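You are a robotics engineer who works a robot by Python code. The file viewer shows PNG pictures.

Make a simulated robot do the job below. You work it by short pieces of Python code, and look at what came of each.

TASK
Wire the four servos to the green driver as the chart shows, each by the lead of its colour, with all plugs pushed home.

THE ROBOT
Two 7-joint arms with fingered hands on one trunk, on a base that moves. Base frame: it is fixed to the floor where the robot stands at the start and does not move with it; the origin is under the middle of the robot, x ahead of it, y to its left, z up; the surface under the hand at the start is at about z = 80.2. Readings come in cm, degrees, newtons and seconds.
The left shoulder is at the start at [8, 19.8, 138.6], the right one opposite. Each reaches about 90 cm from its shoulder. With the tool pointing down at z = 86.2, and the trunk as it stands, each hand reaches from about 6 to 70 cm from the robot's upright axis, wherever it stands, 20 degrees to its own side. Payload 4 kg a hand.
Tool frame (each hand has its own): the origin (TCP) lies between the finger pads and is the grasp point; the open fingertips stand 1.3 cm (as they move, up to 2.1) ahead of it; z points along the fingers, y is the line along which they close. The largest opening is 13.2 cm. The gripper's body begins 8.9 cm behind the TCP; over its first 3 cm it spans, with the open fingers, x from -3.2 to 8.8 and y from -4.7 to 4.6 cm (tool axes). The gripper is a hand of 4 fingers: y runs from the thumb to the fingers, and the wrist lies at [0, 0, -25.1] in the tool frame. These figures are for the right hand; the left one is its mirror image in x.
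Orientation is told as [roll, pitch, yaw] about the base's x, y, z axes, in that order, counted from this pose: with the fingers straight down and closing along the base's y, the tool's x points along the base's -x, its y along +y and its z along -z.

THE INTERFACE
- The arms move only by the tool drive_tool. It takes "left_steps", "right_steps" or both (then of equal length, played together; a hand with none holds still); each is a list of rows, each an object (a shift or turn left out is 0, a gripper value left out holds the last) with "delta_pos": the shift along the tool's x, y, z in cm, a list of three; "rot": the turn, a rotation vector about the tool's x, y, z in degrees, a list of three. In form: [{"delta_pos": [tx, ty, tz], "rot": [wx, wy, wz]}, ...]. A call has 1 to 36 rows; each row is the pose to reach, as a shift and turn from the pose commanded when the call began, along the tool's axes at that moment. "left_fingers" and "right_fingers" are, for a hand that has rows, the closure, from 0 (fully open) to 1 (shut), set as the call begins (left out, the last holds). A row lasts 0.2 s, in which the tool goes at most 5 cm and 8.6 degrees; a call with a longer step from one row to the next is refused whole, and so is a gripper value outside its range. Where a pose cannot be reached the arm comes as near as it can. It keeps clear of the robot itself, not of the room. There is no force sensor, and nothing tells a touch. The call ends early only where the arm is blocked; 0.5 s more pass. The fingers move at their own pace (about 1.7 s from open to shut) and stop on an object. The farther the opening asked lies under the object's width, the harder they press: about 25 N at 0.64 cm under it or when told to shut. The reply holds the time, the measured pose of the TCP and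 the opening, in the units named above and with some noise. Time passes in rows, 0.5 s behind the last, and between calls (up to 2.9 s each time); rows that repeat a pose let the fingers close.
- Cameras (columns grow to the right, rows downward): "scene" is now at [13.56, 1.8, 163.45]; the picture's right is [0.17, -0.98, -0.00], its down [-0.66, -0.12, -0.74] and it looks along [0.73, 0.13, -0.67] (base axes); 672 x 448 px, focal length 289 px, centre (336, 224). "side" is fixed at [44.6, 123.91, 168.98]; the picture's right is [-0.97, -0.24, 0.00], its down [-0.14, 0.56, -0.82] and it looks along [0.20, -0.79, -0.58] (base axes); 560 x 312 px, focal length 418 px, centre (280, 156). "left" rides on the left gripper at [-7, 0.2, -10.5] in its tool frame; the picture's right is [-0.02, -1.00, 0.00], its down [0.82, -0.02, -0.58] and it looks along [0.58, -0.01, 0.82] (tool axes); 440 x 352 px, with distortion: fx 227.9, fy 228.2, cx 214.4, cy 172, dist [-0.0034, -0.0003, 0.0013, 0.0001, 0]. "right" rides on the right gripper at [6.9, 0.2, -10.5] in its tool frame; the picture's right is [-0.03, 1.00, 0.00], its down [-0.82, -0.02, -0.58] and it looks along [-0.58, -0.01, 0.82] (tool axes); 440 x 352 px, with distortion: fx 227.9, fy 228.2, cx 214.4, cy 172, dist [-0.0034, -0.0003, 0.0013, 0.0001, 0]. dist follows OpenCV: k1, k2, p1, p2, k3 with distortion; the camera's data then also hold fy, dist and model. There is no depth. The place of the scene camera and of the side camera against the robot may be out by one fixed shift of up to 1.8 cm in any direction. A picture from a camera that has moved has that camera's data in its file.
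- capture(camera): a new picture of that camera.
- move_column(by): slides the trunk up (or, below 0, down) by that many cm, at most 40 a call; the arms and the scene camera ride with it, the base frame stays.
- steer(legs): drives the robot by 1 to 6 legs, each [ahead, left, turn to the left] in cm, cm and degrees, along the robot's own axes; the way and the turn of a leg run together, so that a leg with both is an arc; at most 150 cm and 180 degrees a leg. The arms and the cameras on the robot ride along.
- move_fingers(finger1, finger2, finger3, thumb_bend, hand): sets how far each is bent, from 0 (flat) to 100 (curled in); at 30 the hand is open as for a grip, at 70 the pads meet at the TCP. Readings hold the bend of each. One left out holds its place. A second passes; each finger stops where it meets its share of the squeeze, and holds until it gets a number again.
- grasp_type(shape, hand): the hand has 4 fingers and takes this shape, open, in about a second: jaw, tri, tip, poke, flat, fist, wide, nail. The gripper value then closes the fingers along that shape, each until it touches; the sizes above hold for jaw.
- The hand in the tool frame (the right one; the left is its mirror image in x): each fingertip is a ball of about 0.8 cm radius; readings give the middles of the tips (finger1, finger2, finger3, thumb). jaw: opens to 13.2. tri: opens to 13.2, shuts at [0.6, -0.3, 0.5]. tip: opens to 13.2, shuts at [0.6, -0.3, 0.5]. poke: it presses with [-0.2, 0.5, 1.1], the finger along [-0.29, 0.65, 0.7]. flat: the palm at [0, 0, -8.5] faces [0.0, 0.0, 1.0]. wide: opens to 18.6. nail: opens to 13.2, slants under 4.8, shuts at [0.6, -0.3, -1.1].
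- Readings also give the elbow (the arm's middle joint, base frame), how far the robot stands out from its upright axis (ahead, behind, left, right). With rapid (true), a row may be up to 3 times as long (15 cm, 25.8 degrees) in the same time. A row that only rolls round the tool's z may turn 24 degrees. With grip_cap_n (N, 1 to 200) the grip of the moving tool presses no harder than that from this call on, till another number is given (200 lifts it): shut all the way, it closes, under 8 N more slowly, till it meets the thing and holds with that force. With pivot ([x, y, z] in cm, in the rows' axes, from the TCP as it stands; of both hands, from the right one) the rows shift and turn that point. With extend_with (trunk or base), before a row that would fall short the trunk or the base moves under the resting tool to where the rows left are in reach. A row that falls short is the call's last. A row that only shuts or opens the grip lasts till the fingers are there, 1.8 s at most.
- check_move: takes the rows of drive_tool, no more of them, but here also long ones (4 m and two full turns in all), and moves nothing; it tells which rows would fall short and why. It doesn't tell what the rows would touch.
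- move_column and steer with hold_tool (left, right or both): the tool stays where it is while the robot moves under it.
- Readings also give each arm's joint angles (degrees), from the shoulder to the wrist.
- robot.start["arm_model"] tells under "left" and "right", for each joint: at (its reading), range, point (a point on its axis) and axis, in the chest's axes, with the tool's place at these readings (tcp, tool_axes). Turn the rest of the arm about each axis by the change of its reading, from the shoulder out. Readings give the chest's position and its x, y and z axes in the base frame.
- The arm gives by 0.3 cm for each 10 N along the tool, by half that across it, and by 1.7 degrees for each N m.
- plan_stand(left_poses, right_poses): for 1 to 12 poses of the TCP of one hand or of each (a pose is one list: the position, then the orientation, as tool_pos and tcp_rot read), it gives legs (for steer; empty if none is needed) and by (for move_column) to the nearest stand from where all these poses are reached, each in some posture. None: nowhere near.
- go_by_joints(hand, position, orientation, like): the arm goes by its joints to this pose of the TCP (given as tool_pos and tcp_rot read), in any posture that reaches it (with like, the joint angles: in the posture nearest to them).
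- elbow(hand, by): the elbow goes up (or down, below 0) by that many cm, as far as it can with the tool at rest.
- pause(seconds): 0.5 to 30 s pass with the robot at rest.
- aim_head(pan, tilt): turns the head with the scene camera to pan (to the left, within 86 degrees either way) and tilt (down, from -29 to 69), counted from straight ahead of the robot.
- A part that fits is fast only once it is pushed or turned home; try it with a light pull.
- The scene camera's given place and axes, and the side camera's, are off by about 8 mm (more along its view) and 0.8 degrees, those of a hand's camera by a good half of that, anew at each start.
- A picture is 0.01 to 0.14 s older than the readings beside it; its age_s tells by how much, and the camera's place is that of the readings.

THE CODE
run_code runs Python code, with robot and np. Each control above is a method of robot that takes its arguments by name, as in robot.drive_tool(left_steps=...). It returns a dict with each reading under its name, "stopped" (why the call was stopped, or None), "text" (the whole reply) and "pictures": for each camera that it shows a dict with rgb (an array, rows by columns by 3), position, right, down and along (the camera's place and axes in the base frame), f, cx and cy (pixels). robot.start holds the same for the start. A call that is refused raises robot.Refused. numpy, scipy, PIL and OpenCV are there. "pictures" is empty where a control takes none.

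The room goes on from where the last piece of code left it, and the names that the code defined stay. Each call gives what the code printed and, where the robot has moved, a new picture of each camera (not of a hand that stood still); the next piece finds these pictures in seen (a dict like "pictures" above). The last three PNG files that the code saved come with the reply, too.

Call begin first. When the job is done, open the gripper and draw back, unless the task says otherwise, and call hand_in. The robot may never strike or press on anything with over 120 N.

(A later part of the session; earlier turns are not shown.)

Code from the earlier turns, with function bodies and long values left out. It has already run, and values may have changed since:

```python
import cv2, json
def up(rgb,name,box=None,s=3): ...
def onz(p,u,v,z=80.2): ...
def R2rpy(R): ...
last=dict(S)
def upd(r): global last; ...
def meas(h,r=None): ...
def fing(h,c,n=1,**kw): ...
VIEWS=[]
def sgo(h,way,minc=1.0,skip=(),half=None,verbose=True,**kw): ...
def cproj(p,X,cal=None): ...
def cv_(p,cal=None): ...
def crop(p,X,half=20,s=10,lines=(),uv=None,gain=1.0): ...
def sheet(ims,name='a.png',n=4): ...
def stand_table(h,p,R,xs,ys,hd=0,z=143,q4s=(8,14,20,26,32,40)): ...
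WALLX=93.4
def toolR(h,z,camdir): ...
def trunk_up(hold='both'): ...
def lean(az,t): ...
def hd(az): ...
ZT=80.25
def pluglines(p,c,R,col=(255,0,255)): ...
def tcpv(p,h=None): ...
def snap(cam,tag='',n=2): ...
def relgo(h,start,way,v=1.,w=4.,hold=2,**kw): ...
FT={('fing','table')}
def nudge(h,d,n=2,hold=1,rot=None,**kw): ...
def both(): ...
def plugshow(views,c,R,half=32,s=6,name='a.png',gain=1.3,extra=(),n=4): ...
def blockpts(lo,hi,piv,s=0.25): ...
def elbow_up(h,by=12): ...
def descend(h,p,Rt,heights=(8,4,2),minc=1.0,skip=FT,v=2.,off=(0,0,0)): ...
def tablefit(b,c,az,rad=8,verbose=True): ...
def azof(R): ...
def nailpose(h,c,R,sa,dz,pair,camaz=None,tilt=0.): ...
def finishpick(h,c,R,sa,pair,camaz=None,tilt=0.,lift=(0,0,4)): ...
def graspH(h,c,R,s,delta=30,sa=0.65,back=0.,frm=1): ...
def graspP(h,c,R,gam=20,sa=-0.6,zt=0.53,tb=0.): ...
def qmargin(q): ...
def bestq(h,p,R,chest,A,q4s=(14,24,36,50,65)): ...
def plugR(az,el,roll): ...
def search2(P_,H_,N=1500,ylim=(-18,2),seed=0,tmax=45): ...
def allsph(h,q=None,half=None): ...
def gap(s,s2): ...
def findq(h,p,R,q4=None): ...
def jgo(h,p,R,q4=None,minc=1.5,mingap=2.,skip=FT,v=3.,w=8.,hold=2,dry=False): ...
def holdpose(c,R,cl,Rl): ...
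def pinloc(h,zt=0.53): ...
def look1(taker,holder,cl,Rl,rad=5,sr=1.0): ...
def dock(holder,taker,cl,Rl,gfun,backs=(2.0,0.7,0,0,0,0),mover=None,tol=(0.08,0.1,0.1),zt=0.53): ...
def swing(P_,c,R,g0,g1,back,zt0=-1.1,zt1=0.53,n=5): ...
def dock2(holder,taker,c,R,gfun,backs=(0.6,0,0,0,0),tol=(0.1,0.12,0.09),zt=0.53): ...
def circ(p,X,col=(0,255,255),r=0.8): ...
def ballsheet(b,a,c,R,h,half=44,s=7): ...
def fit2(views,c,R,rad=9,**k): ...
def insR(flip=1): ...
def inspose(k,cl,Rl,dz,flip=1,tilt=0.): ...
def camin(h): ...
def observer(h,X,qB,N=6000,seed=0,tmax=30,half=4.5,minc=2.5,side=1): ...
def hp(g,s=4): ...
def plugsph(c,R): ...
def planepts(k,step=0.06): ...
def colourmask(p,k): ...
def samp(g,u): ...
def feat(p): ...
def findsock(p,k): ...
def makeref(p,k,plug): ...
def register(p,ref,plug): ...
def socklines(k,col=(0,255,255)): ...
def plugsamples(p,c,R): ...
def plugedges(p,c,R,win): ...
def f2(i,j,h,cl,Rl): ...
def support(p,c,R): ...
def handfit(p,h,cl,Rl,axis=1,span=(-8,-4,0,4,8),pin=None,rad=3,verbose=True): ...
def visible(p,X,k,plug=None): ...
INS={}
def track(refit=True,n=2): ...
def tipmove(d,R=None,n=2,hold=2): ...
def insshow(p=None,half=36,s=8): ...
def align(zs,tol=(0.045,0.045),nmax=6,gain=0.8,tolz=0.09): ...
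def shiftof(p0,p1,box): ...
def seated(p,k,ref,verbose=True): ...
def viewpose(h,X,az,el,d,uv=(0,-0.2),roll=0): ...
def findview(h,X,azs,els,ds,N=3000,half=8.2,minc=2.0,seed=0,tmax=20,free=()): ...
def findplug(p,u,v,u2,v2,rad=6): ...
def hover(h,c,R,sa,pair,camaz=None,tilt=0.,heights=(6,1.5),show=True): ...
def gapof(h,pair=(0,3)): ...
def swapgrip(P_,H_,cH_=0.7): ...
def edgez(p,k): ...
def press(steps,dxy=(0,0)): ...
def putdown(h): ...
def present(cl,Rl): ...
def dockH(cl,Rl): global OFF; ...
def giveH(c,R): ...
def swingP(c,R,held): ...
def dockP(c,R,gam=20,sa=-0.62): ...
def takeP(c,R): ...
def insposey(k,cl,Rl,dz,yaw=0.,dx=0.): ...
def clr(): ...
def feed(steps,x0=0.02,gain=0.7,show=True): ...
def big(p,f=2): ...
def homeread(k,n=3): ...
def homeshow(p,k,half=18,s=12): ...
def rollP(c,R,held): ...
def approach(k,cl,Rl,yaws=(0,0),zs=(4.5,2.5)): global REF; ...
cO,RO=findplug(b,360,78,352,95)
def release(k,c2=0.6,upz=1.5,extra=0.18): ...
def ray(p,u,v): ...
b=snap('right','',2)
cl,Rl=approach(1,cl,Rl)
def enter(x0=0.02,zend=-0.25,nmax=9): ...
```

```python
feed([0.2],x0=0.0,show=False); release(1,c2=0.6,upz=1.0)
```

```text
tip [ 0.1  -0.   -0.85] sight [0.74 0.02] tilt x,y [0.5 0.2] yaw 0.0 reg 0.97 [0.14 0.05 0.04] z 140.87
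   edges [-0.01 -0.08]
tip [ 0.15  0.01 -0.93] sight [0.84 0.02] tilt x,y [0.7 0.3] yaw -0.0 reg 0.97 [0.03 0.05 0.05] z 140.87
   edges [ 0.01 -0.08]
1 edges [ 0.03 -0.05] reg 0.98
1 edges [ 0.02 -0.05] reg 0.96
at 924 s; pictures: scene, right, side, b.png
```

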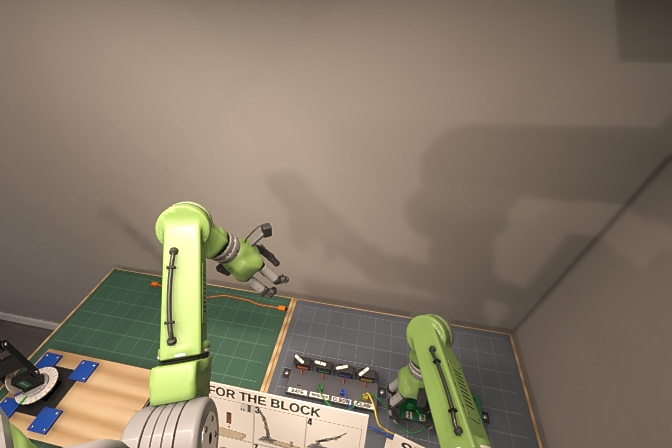

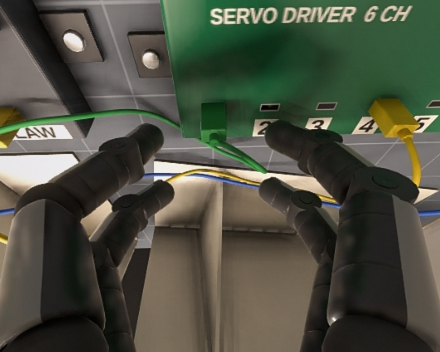

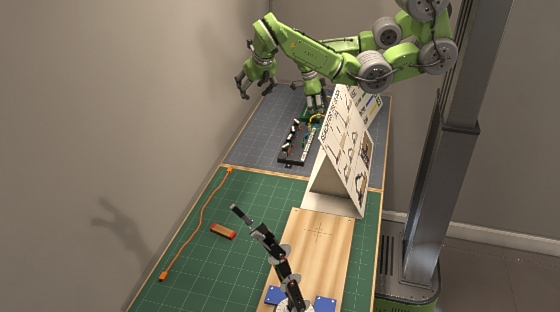

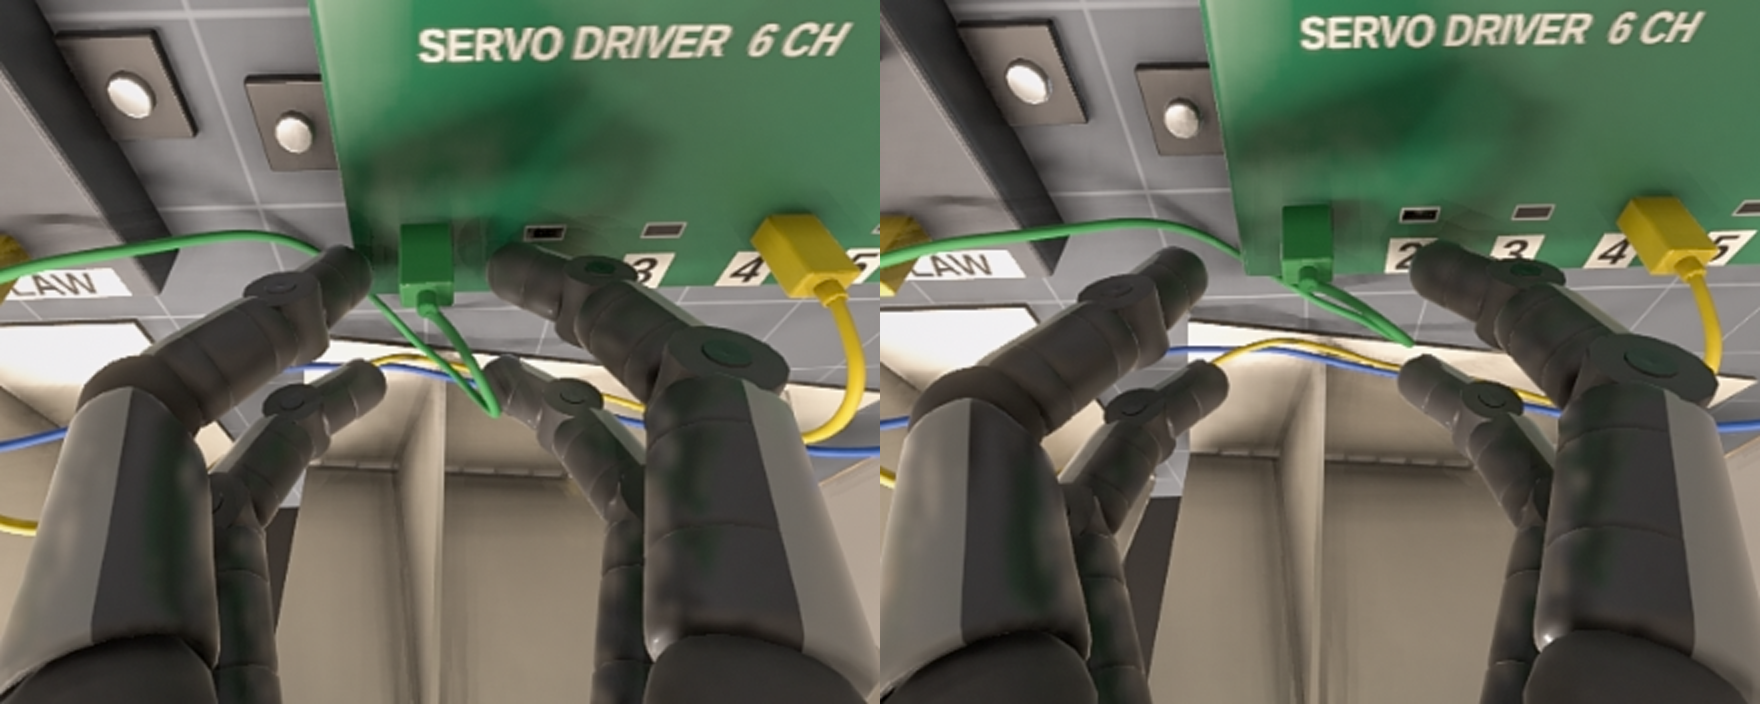

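```python
pp,Rt=meas('right'); sgo('right',[(pp+[1.2,0,3],Rt),(pp+[5,-2,8],Rt)],skip=FT,v=1.5,hold=2)
p=homeread(1); print(edgez(p,4),edgez(p,6)); up(big(p,1),'b.png',s=2)
pp,Rt=meas('right'); sgo('right',[(pp+[2,-4,8],Rt)],skip=FT,v=2.5)
upd(robot.grasp_type(shape='poke',hand='left')); print(last['left_fingertips'],last.get('left_finger bends'),[k for k in last if k.startswith('left')])
l_=snap('left','',2); s_=snap('scene','',1); sheet([big(l_),cv2.resize(s_['rgb'][200:320,190:340].astype(np.uint8),None,fx=5.8,fy=5.8,interpolation=cv2.INTER_CUBIC)],'a.png')
```

```text
right [ 69.31 -26.3   93.65] [   1.2  -18.  -179.8] q [  -6.  -22.   87.   25.   53. -137.  148.] pred [  -6.  -21.   85.   26.   53. -138.  148.] z 140.85 | fing-driver 9.3, fing-servo 9.3, upper-chart2 11.2
1 edges [ 0.03 -0.03] reg 0.93
[-0.05 -0.08] [ 0.04 -0.04]
right [ 71.11 -30.2  101.34] [   1.2  -18.  -179.9] q [  -1.  -19.   97.   20.   65. -155.  156.] pred [  -1.  -17.   95.   21.   67. -157.  158.] z 140.85 | cam-wall 9.7, neck-wall 9.9, fore-wall 10.7
[[-1.8, 0.84, -2.9], [1.8, 0.75, -3.08], [1.85, -0.99, -3.18], [-0.05, 0.21, 0.54]] None ['left_tool_pos', 'left_tcp_rot', 'left_opening', 'left_shape', 'left_bend', 'left_fingertips', 'left_joint angles', 'left_elbow', "left joints allow a turn about the tool's z of", 'left hand out of reach, approached as far as the arm can']
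at 928 s; pictures: scene, right, left, side, b.png, a.png
```

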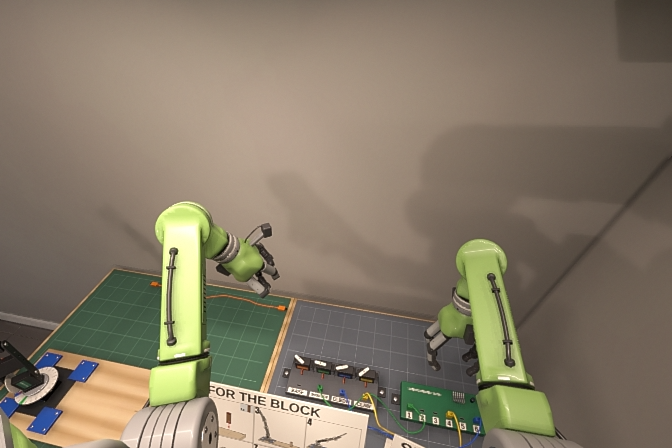

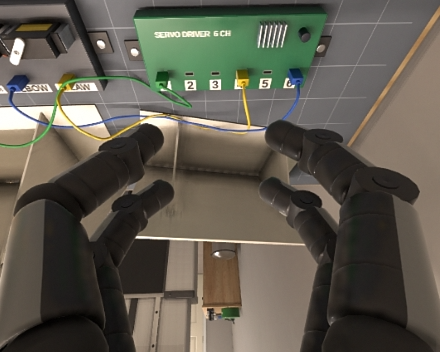

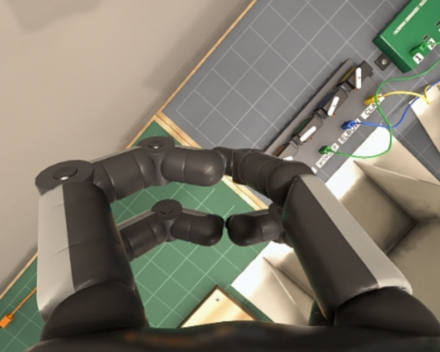

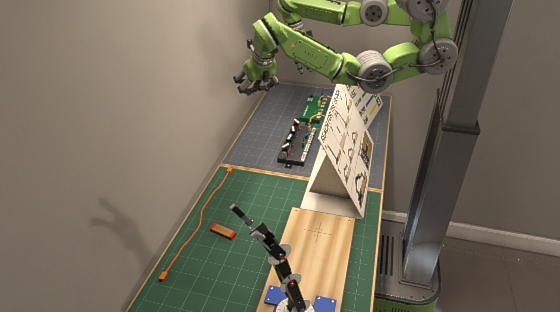

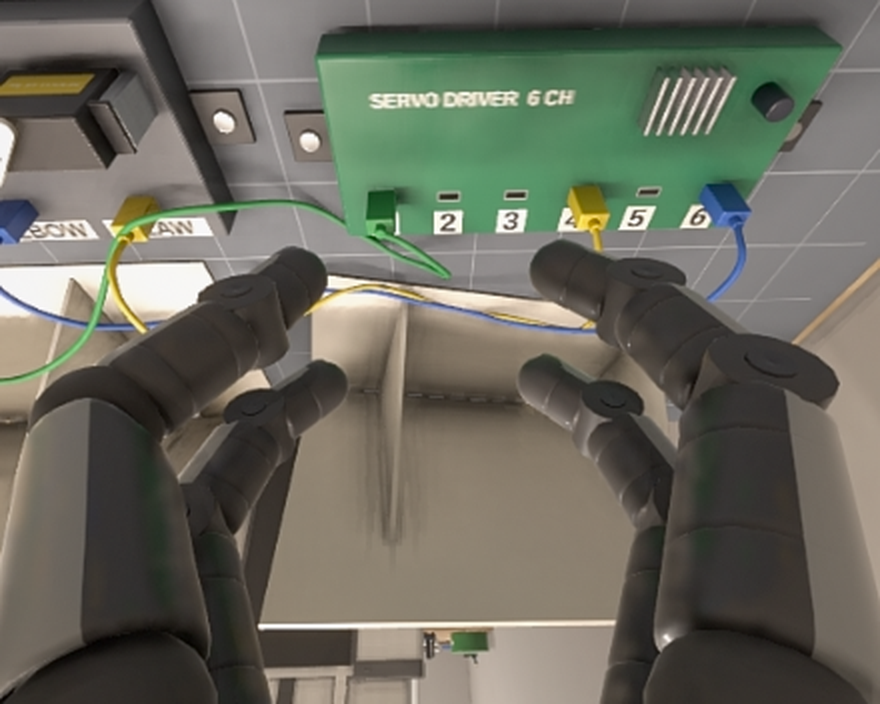

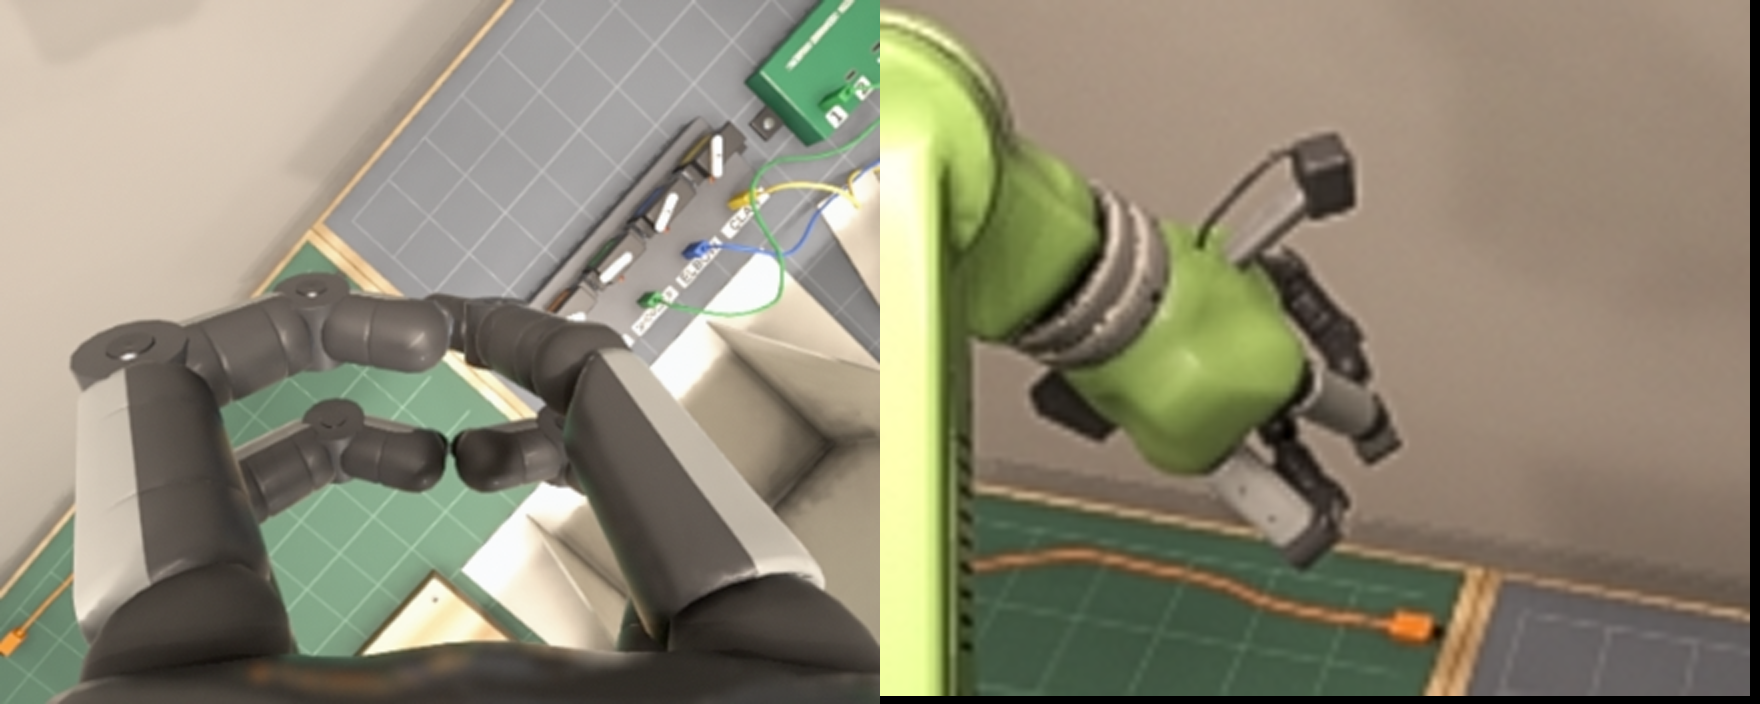

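```python
TIPL=np.array(last['left_fingertips'][3])
def pokepose(X,ln=20):
    Rt=toolR('left',lean(180,ln),hd(180)); return np.array(X)-Rt@TIPL,Rt
pk,Rk=pokepose([90.7,16.3,ZT+0.85]); print(pk,R2rpy(Rk),'link dir',Rk@np.array([-.29,-.65,-.7]))
stand_table('left',pk,Rk,[22,25,28],[-18,-14,-10,-6],z=141,q4s=(8,12,16))
pk2,_=pokepose([85.5,16.3,ZT+0.85],12); stand_table('left',pk2,_,[22,25,28],[-18,-14,-10,-6],z=141,q4s=(8,12,16))
pk2,_=pokepose([86,16.3,ZT+0.85],5); stand_table('left',pk2,_,[22,25,28],[-18,-14,-10,-6],z=141,q4s=(8,12,16))
print(WALLX)
v=[v for v in (VIEWS.values() if isinstance(VIEWS,dict) else VIEWS) if v.get('id')==371]
print([ (x['id'],x.get('cam')) for x in (VIEWS.values() if isinstance(VIEWS,dict) else VIEWS)][-3:])
```

```text
[90.56 16.51 81.62] [  0.  20. 180.] link dir [-0.51  0.65  0.56]
   x: [22, 25, 28]
 -18     -      3.8/ 2.7  3.2/ 2.1
 -14  4.5/ 3.3  3.2/ 2.1  2.7/ 1.6
 -10  3.9/ 2.7  2.9/ 1.8  2.4/ 1.4
  -6  3.6/ 2.4  2.7/ 1.6  2.3/ 1.2
   x: [22, 25, 28]
 -18  3.1/ 2.0  2.4/ 1.4  2.1/ 1.1
 -14  2.6/ 1.5  2.0/ 0.9  1.8/ 0.8
 -10  2.2/ 1.1  1.7/ 0.7  1.6/ 0.5
  -6  2.0/ 1.0  1.6/ 0.5  1.4/ 0.4
   x: [22, 25, 28]
 -18     -      5.9/ 4.7  5.0/ 3.8
 -14     -      5.2/ 4.0  4.5/ 3.3
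 -10  6.3/ 5.1  4.8/ 3.6  4.2/ 3.0
  -6  5.9/ 4.7  4.6/ 3.4  4.0/ 2.9
93.4
[(492, 'right'), (493, 'left'), (494, 'scene')]
at 928 s; pictures: none, as the robot has not moved
```

```python
pk,Rk=pokepose([86,16.5,ZT+13],10)
r=jgo('left',pk,Rk,q4=14); trunk_up(); 
if last['left_joint angles'][3]>16: elbow_up('left')
both()
l_=snap('left','',3); up(big(l_,1),'a.png',s=2.5); print(cproj(l_,cO),cproj(l_,np.array([[93.4,16,80.25],[93.4,10,80.25],[93.4,24,80.25]])))
```

```text
left [85.85 16.98 93.81] err 0.3 q [  10.    7.   33.   67.   42. -118.  -59.] plan [  9.  -5.  79.  15.  30. -94. -71.] z 140.75 upper-chart 0.3, fore-chart 2.1 | path fing-wall 3.8 gap 26.0
left [ 10.  -4.  80.   7.  27. -86. -75.] z 143.25 body-wall 4.6, fing-wall 4.9, neck-wall 6.6
right [  -1.  -19.   90.   25.   63. -153.  154.] z 143.25 cam-wall 9.8, neck-wall 10.0, fore-wall 10.8
[[213.24  99.52]] [[209.71 132.92]
 [160.68 131.86]
 [274.55 134.38]]
at 936 s; pictures: scene, left, side, a.png
```

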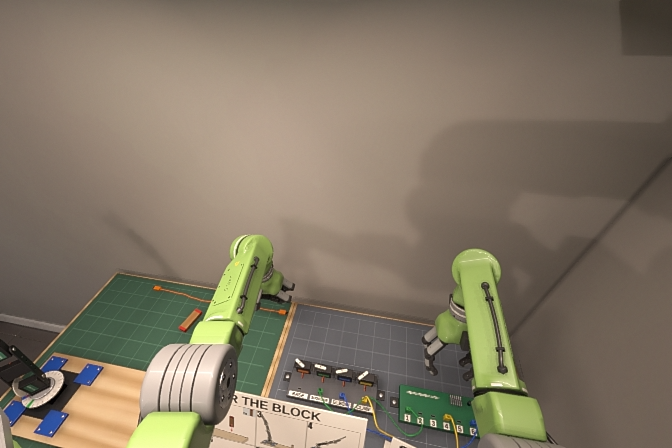

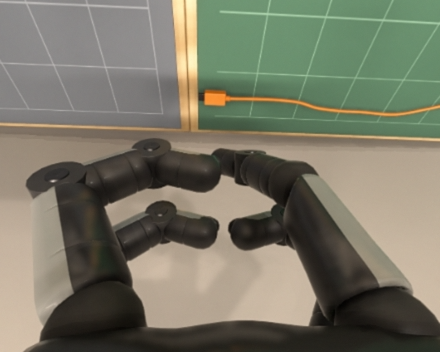

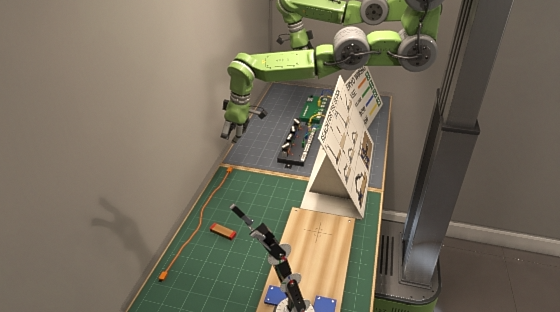

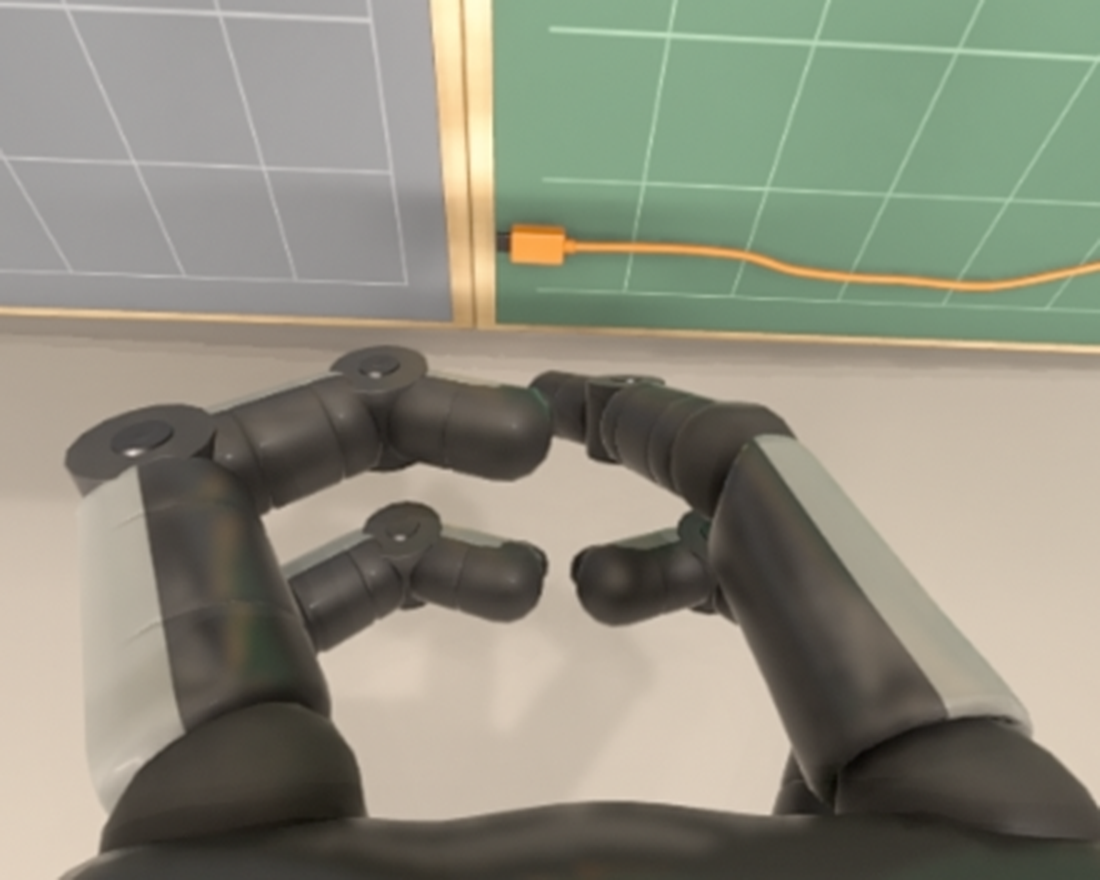

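```python
s0=robot.start['pictures']['side']['rgb']; s1=snap('side','',2)['rgb']
box=(290,60,400,225)
A=np.asarray(s0,np.float32)[box[1]:box[3],box[0]:box[2]]; B=np.asarray(s1,np.float32)[box[1]:box[3],box[0]:box[2]]
print(cv2.phaseCorrelate(A[40:150,15:75].mean(2).astype(np.float64),B[40:150,15:75].mean(2).astype(np.float64)))
sheet([cv2.resize(x.astype(np.uint8),None,fx=4,fy=4,interpolation=cv2.INTER_CUBIC) for x in (A,B,np.clip(128+2*(A-B),0,255))],'b.png')
cO,RO=tablefit(l_,cO,azof(RO)); print(cO,azof(RO))
for u,v in ((700,246),(800,272),(975,287),(1095,268)): print(onz(cv_(l_),u/2.5-.5,v/2.5-.5,ZT+.15))
v=VIEWS[370] if isinstance(VIEWS,dict) and 370 in VIEWS else None
```

```text
((-0.0476632772899066, -0.02572525819476823), 0.9650826636439912)
plug c [88.48 16.46 80.7 ] axis [-0.042, -0.999, 0.003] w [0.998, -0.042, 0.056] n [96] res [0.09] sd [0.01 0.02 0.04 1.19 1.99 1.02] off []
[88.48 16.46 80.7 ] -92.40086359031991
[88.52 23.47 80.4 ]
[89.62 28.21 80.4 ]
[90.14 36.45 80.4 ]
[89.03 41.24 80.4 ]
at 936 s; pictures: b.png
```

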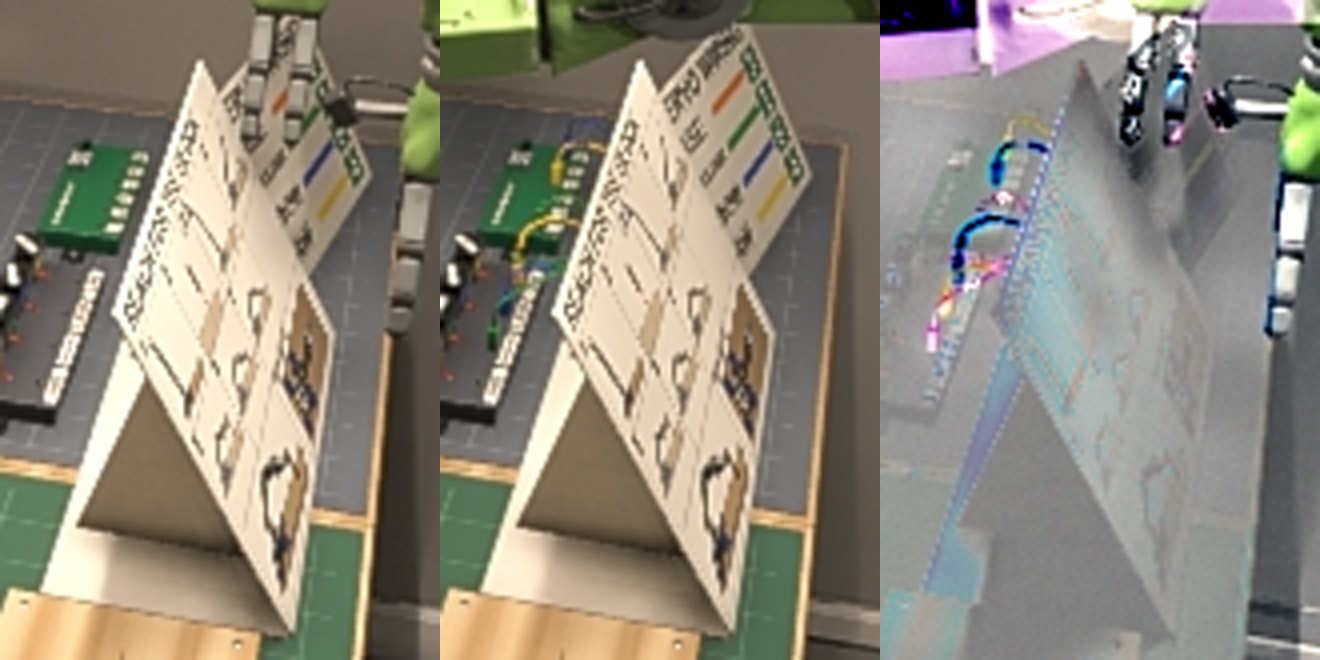

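```python
pk,Rk=pokepose([90.45,16.6,ZT+0.87],16)
r=sgo('left',[(pk+[-1.5,0,7],Rk)],skip=FT,minc=0.3,half=1.0,v=1.5,hold=2)
if last['left_joint angles'][3]>14: elbow_up('left')
r=sgo('left',[(pk+[0,0,3],Rk)],skip=FT,minc=0.2,half=1.0,v=1.,hold=2)
if last['left_joint angles'][3]>14: elbow_up('left')
both(); l_=snap('left','',3); cO,RO=tablefit(l_,cO,azof(RO)); T=l_['left_p']+l_['left_R']@TIPL; print('tip',T)
up(crop(l_,cO,90,5,[pluglines(l_,cO,RO),circ(l_,T),circ(l_,np.r_[T[:2],ZT+.87])],gain=1.2),'a.png',s=1)
```

```text
left [89.03 16.48 88.67] [ -0.2  16.2 179.9] q [  9.  -0.  67.  13.  24. -75. -79.] pred [  9.   2.  66.   9.  23. -72. -81.] z 141.98 | fing-wall 1.9, body-wall 2.9, upper-chart 5.0
left [90.28 16.81 84.62] [  0.   15.7 179.9] q [  9.   8.  53.  15.  23. -71. -81.] pred [  9.  11.  52.  10.  21. -68. -82.] z 141.24 | fing-wall 0.4, body-wall 1.3, upper-chart 3.6
left [  9.  10.  54.  10.  22. -68. -82.] z 141.89 fing-wall 0.5, body-wall 1.4, neck-wall 4.0
right [  -1.  -19.   93.   23.   65. -155.  156.] z 141.89 cam-wall 9.7, neck-wall 9.9, fore-wall 10.7
plug c [88.48 16.47 80.66] axis [-0.036, -0.999, 0.009] w [0.997, -0.035, 0.072] n [158] res [0.07] sd [0.   0.02 0.03 0.57 0.96 0.56] off []
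tip [90.49 16.62 84.07]
at 941 s; pictures: scene, left, side, a.png
```

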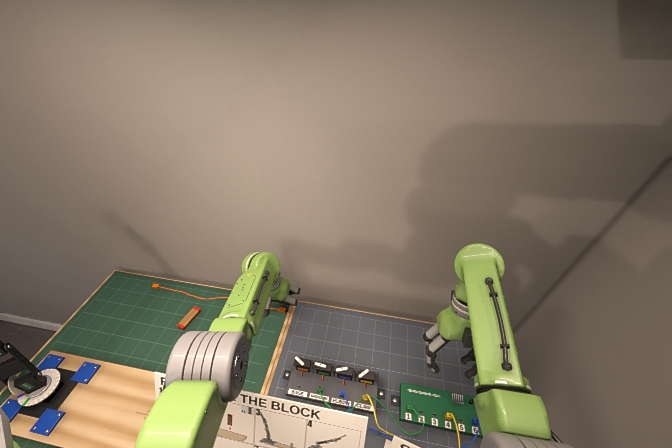

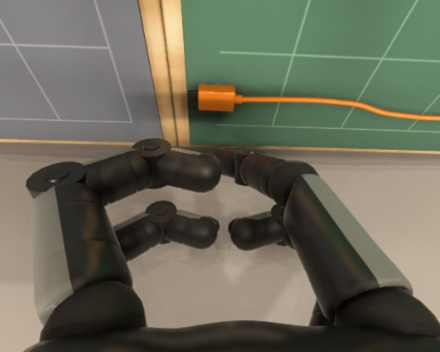

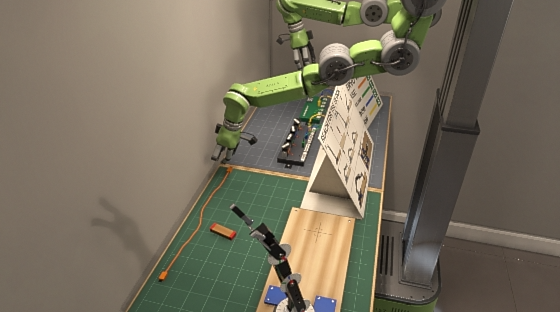

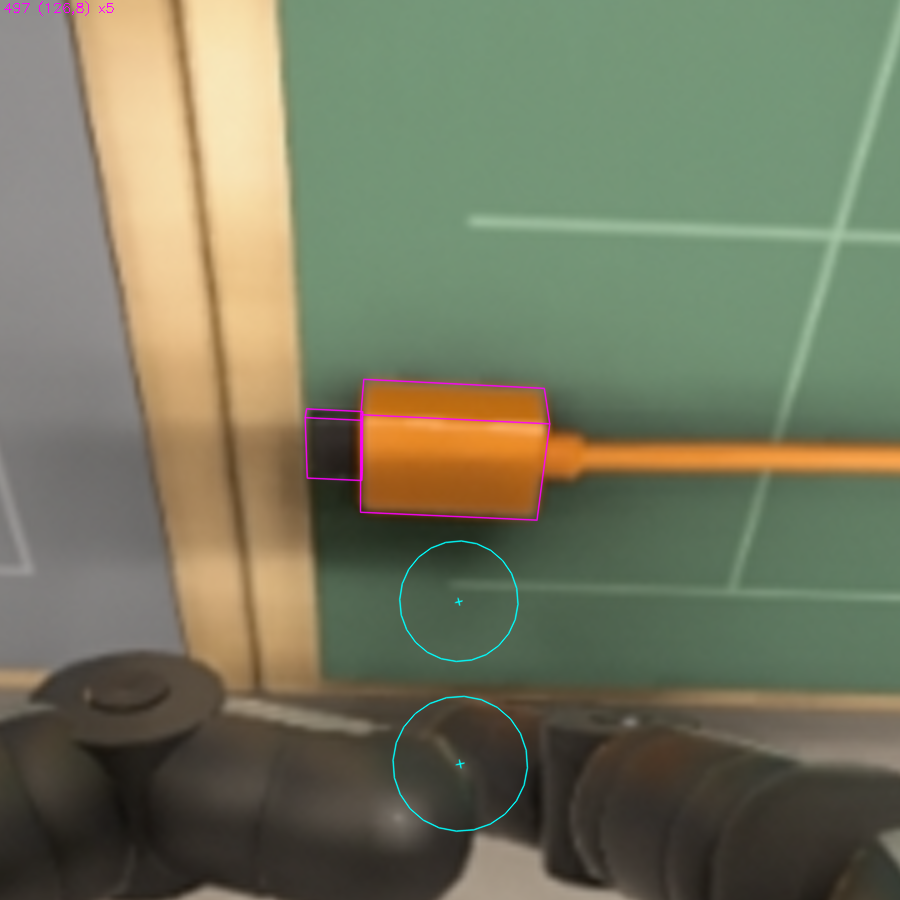

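```python
pk,Rk=pokepose([90.4,16.6,ZT+0.95],15); relgo('left',tcpv(l_),[(pk,Rk)],v=0.6,w=3); both()
l1=snap('left','',2); print(l1['left_p']+l1['left_R']@TIPL)
pk,Rk=pokepose([88.2,16.6,ZT+0.92],10); relgo('left',tcpv(l1),[(pk,Rk)],v=0.3,w=3); both()
l2=snap('left','',2); print(l2['left_p']+l2['left_R']@TIPL); sheet([big(l1),big(l2)],'a.png')
```

```text
left [  9.  12.  47.  12.  21. -67. -82.] z 140.9 fing-wall 0.6, body-wall 1.3, upper-chart 3.2
right [  -1.  -19.   96.   21.   66. -156.  158.] z 140.9 cam-wall 9.7, neck-wall 9.9, fore-wall 10.7
[90.37 16.5  81.26]
left [  9.  13.  49.  10.  22. -72. -80.] z 140.9 body-wall 2.2, fing-wall 2.7, upper-chart 3.7
right [  -1.  -19.   96.   21.   66. -156.  158.] z 140.9 cam-wall 9.7, neck-wall 9.9, fore-wall 10.7
[88.33 16.77 81.21]
at 944 s; pictures: scene, left, side, a.png
```

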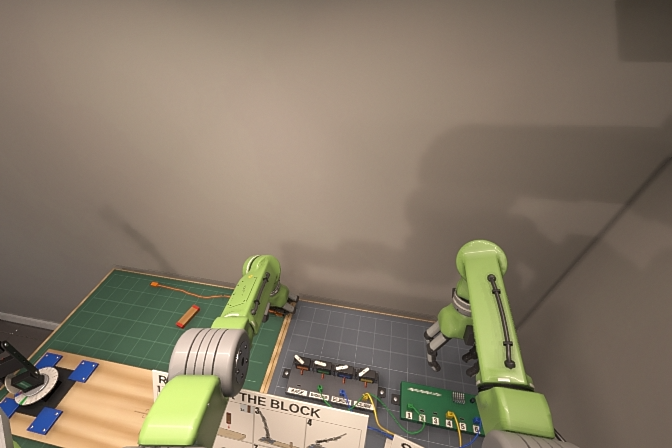

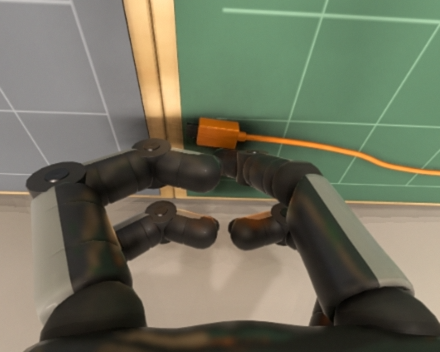

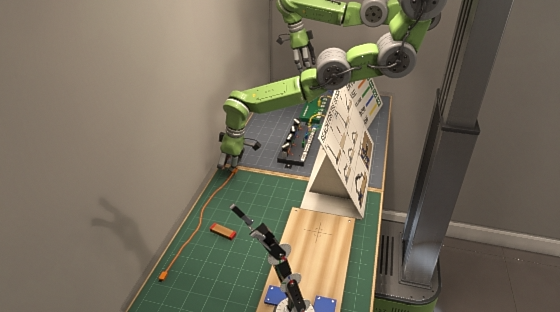

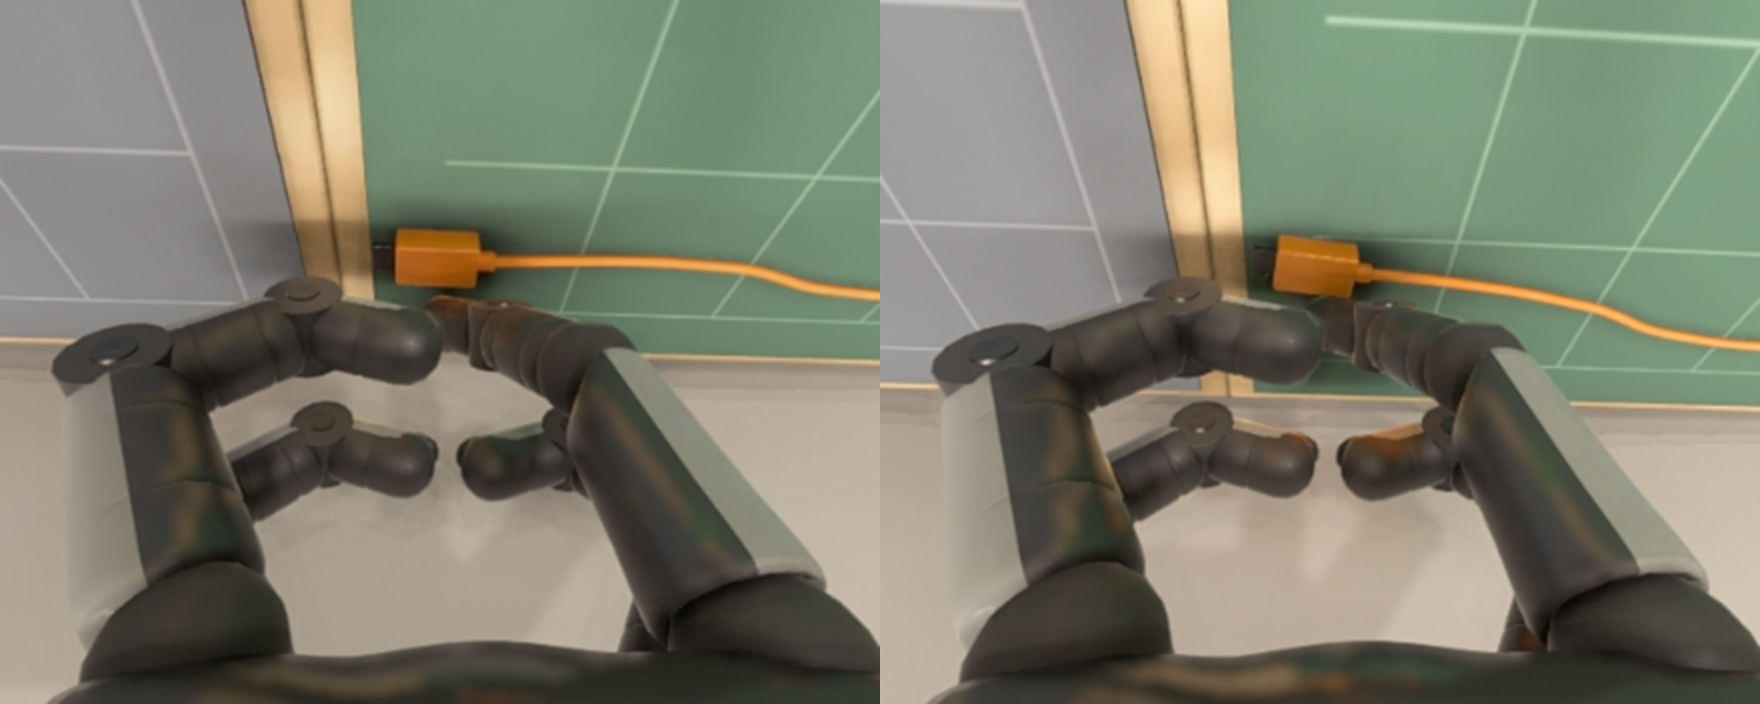

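```python
pk,Rk=pokepose([86.1,16.7,ZT+0.92],6); relgo('left',tcpv(l2),[(pk,Rk)],v=0.3,w=3); both()
nudge('left',[0.5,0,0.3],n=2); nudge('left',[0,0,3],n=3)
l2=snap('left','',3); up(big(l2),'a.png',s=1)
cO,RO=tablefit(l2,np.array([84.55,16.7,80.7]),-100,rad=12); print(azof(RO)); plugshow([l2],cO,RO,half=40,s=4,name='b.png')
pp,Rt=meas('left'); sgo('left',[(pp+[-2,0,9],Rt)],skip=FT,v=2,half=1.)
p,Rt=nailpose('right',cO,RO,-0.66,0,-1,azof(RO)+180,3); stand_table('right',p,Rt,[26,28,30],[10,14,18,22],z=141,q4s=(8,12,16))
p,Rt=nailpose('left',cO,RO,-0.66,0,1,None,3); stand_table('left',p,Rt,[22,25,28],[-18,-14,-10],z=141,q4s=(8,12,16))
```

```text
left [  9.  12.  52.   8.  23. -78. -78.] z 140.9 body-wall 3.5, upper-chart 3.8, fore-chart 4.4
right [  -1.  -19.   96.   21.   66. -156.  158.] z 140.9 cam-wall 9.7, neck-wall 9.9, fore-wall 10.7
plug c [84.35 17.1  80.67] axis [-0.298, -0.954, 0.014] w [0.954, -0.297, 0.052] n [152] res [0.15] sd [0.01 0.01 0.03 0.63 1.2  0.49] off []
-107.33257809673489
left [84.46 17.01 93.91] [  0.    5.7 180. ] q [ 10.  -4.  81.  12.  31. -99. -69.] pred [ 10.  -4.  82.   9.  31. -98. -70.] z 140.88 | body-wall 5.0, neck-wall 6.4, fing-wall 6.4
   x: [26, 28, 30]
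  10     -         -         -    
  14     -         -      7.5/ 6.2
  18     -      7.0/ 5.8  6.2/ 5.0
  22  7.0/ 5.7  5.9/ 4.7  5.4/ 4.1
   x: [22, 25, 28]
 -18     -         -      6.0/ 4.8
 -14     -      6.8/ 5.5  5.2/ 4.0
 -10     -      5.9/ 4.6  4.8/ 3.5
at 950 s; pictures: scene, left, side, a.png, b.png
```

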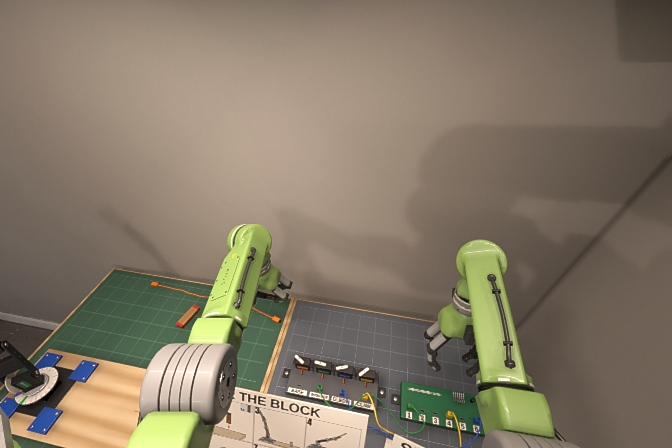

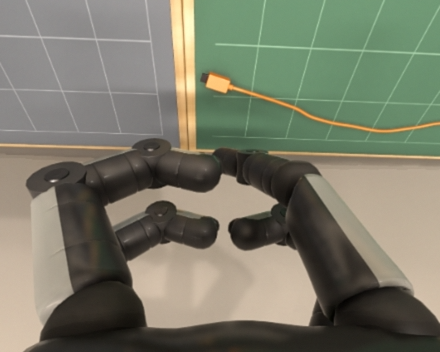

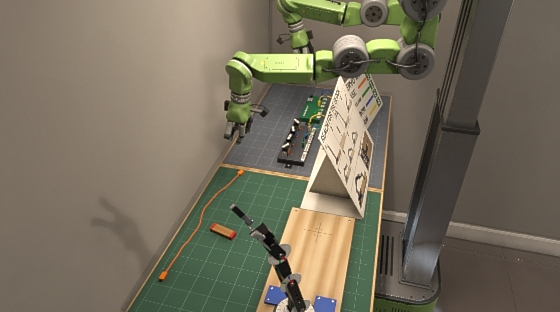

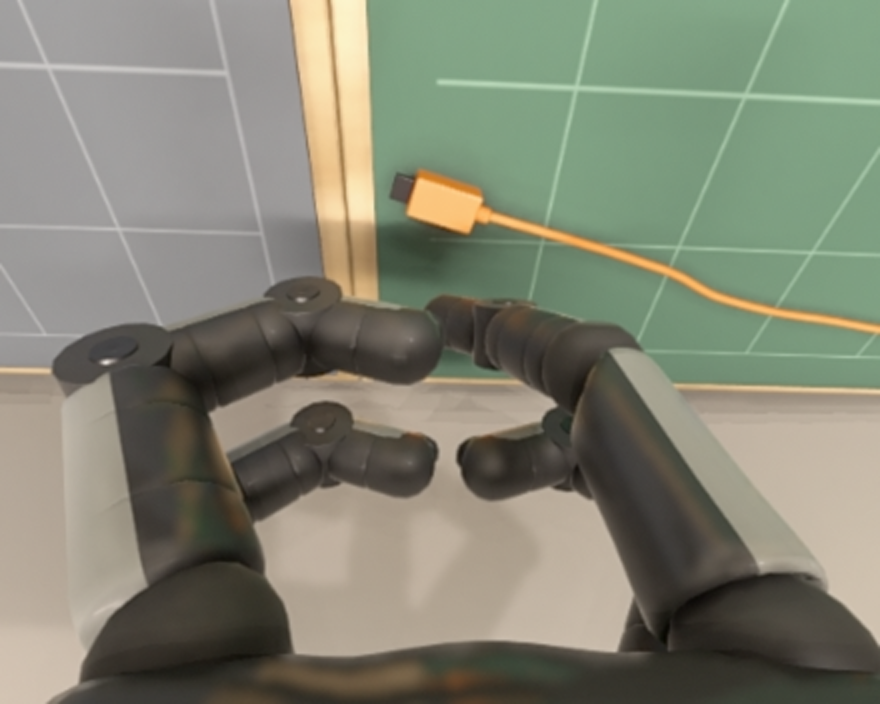

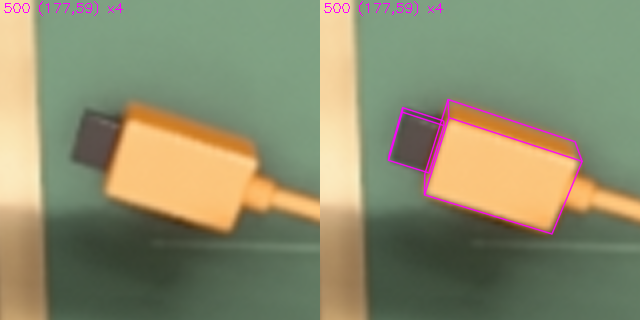

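```python
r=jgo('right',[73,-43,106],toolR('right',lean(0,15),hd(30)))
s_=snap('scene','',3); up(s_['rgb'],'a.png',(140,270,300,340),10)
for u,v in ((192,307),(198,308),(176,326),(183,327),(155,284),(275,318)): print((u,v),onz(cv_(s_),u,v,ZT+.8)-[1.5,1.6,0])
print(cproj(s_,cO+[1.5,1.6,0]))
```

```text
NO IK right
(192, 307) [83.81 45.77 81.05]
(198, 308) [83.8  43.61 81.05]
(176, 326) [76.72 47.11 81.05]
(183, 327) [76.79 44.75 81.05]
(155, 284) [90.07 63.69 81.05]
(275, 318) [84.7  17.33 81.05]
[[275.49 319.71]]
at 950 s; pictures: a.png
```

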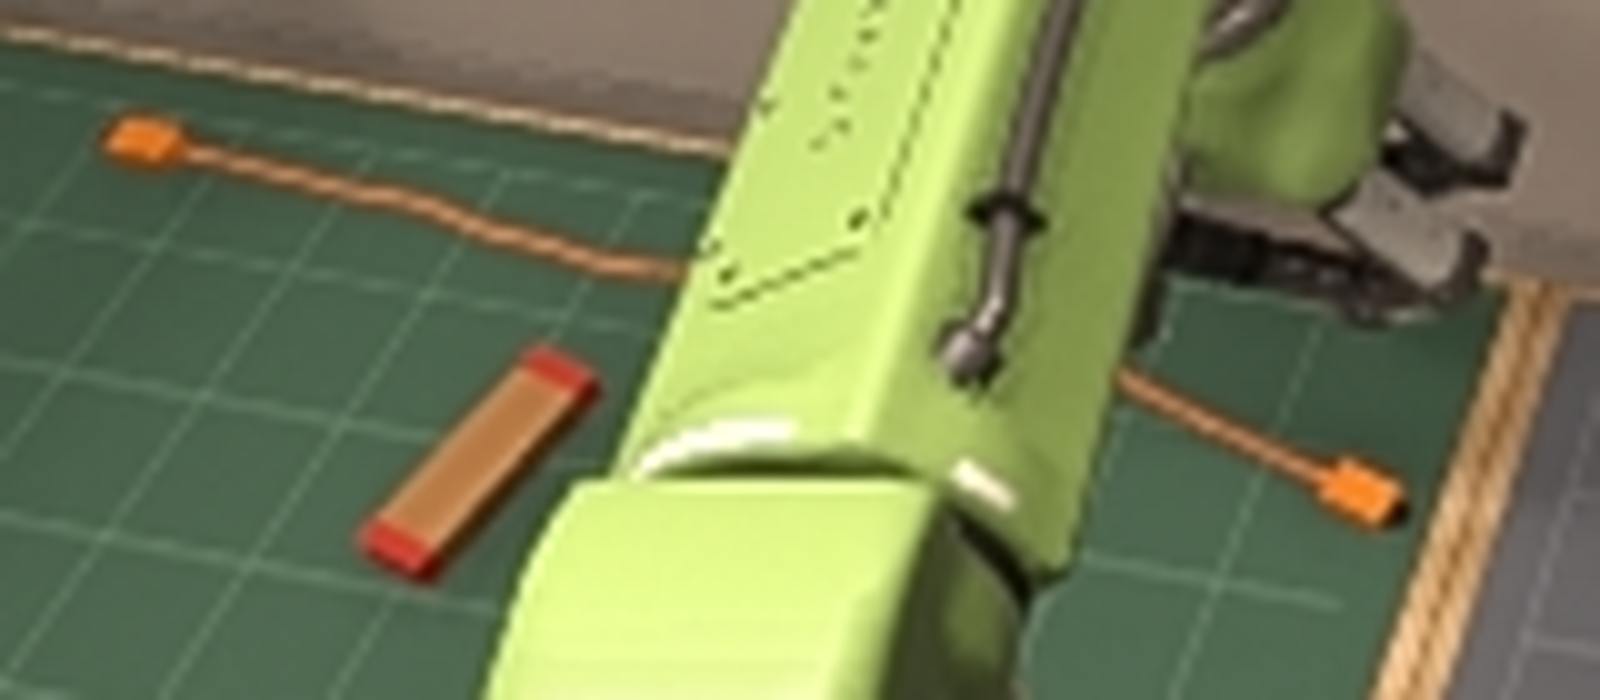

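```python
pp,Rt=meas('right'); sgo('right',[([72,-44,103],Rt)],skip=FT,v=3)
upd(robot.grasp_type(shape='nail',hand='left')); fing('left',0.84)
p,Rt=nailpose('left',cO,RO,-0.66,0,1,None,3)
r=jgo('left',p+[-1,0,11],Rt,q4=12)
ok=descend('left',p,Rt,(6,1.5),minc=0.8); both()
b=snap('left','',2); cO,RO=tablefit(b,cO,azof(RO)); plugshow([b],cO,RO,half=70,s=3,name='b.png')
```

```text
right [ 72.   -44.11 102.9 ] [  1.1 -18.1 180. ] q [  17.   -8.   89.   19.   63. -159.  140.] pred [  17.   -7.   87.   22.   66. -163.  144.] z 140.88 | fing-wallR 5.1, body-wallR 6.7, neck-wallR 6.8
left [84.   19.49 90.88] err 0.2 q [ 11.   4.  75.   1.  26. -95.   1.] plan [  11.    4.   69.   12.   28. -100.    3.] z 140.88 fing-wall 3.6, body-wall 4.7 | path fing-wall 3.3 gap 27.0
left [85.24 19.65 81.42] [  -0.1    3.2 -107.3] q [ 10.  18.  47.   6.  20. -81.  -4.] pred [ 11.  22.  41.   3.  19. -76.  -5.] z 140.39 | fing-wall 2.4, body-wall 3.5, neck-wall 3.9
left [ 10.  18.  47.   6.  20. -81.  -4.] z 140.39 fing-wall 2.4, body-wall 3.5, neck-wall 3.9
right [  17.   -8.   93.   14.   60. -156.  137.] z 140.39 fing-wallR 5.2, body-wallR 6.8, neck-wallR 6.9
plug c [84.27 17.05 80.66] axis [-0.282, -0.949, -0.138] w [0.958, -0.288, 0.02] n [151] res [0.22] sd [0.01 0.   0.04 0.73 0.86 0.2 ] off []
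at 962 s; pictures: scene, right, left, side, b.png
```

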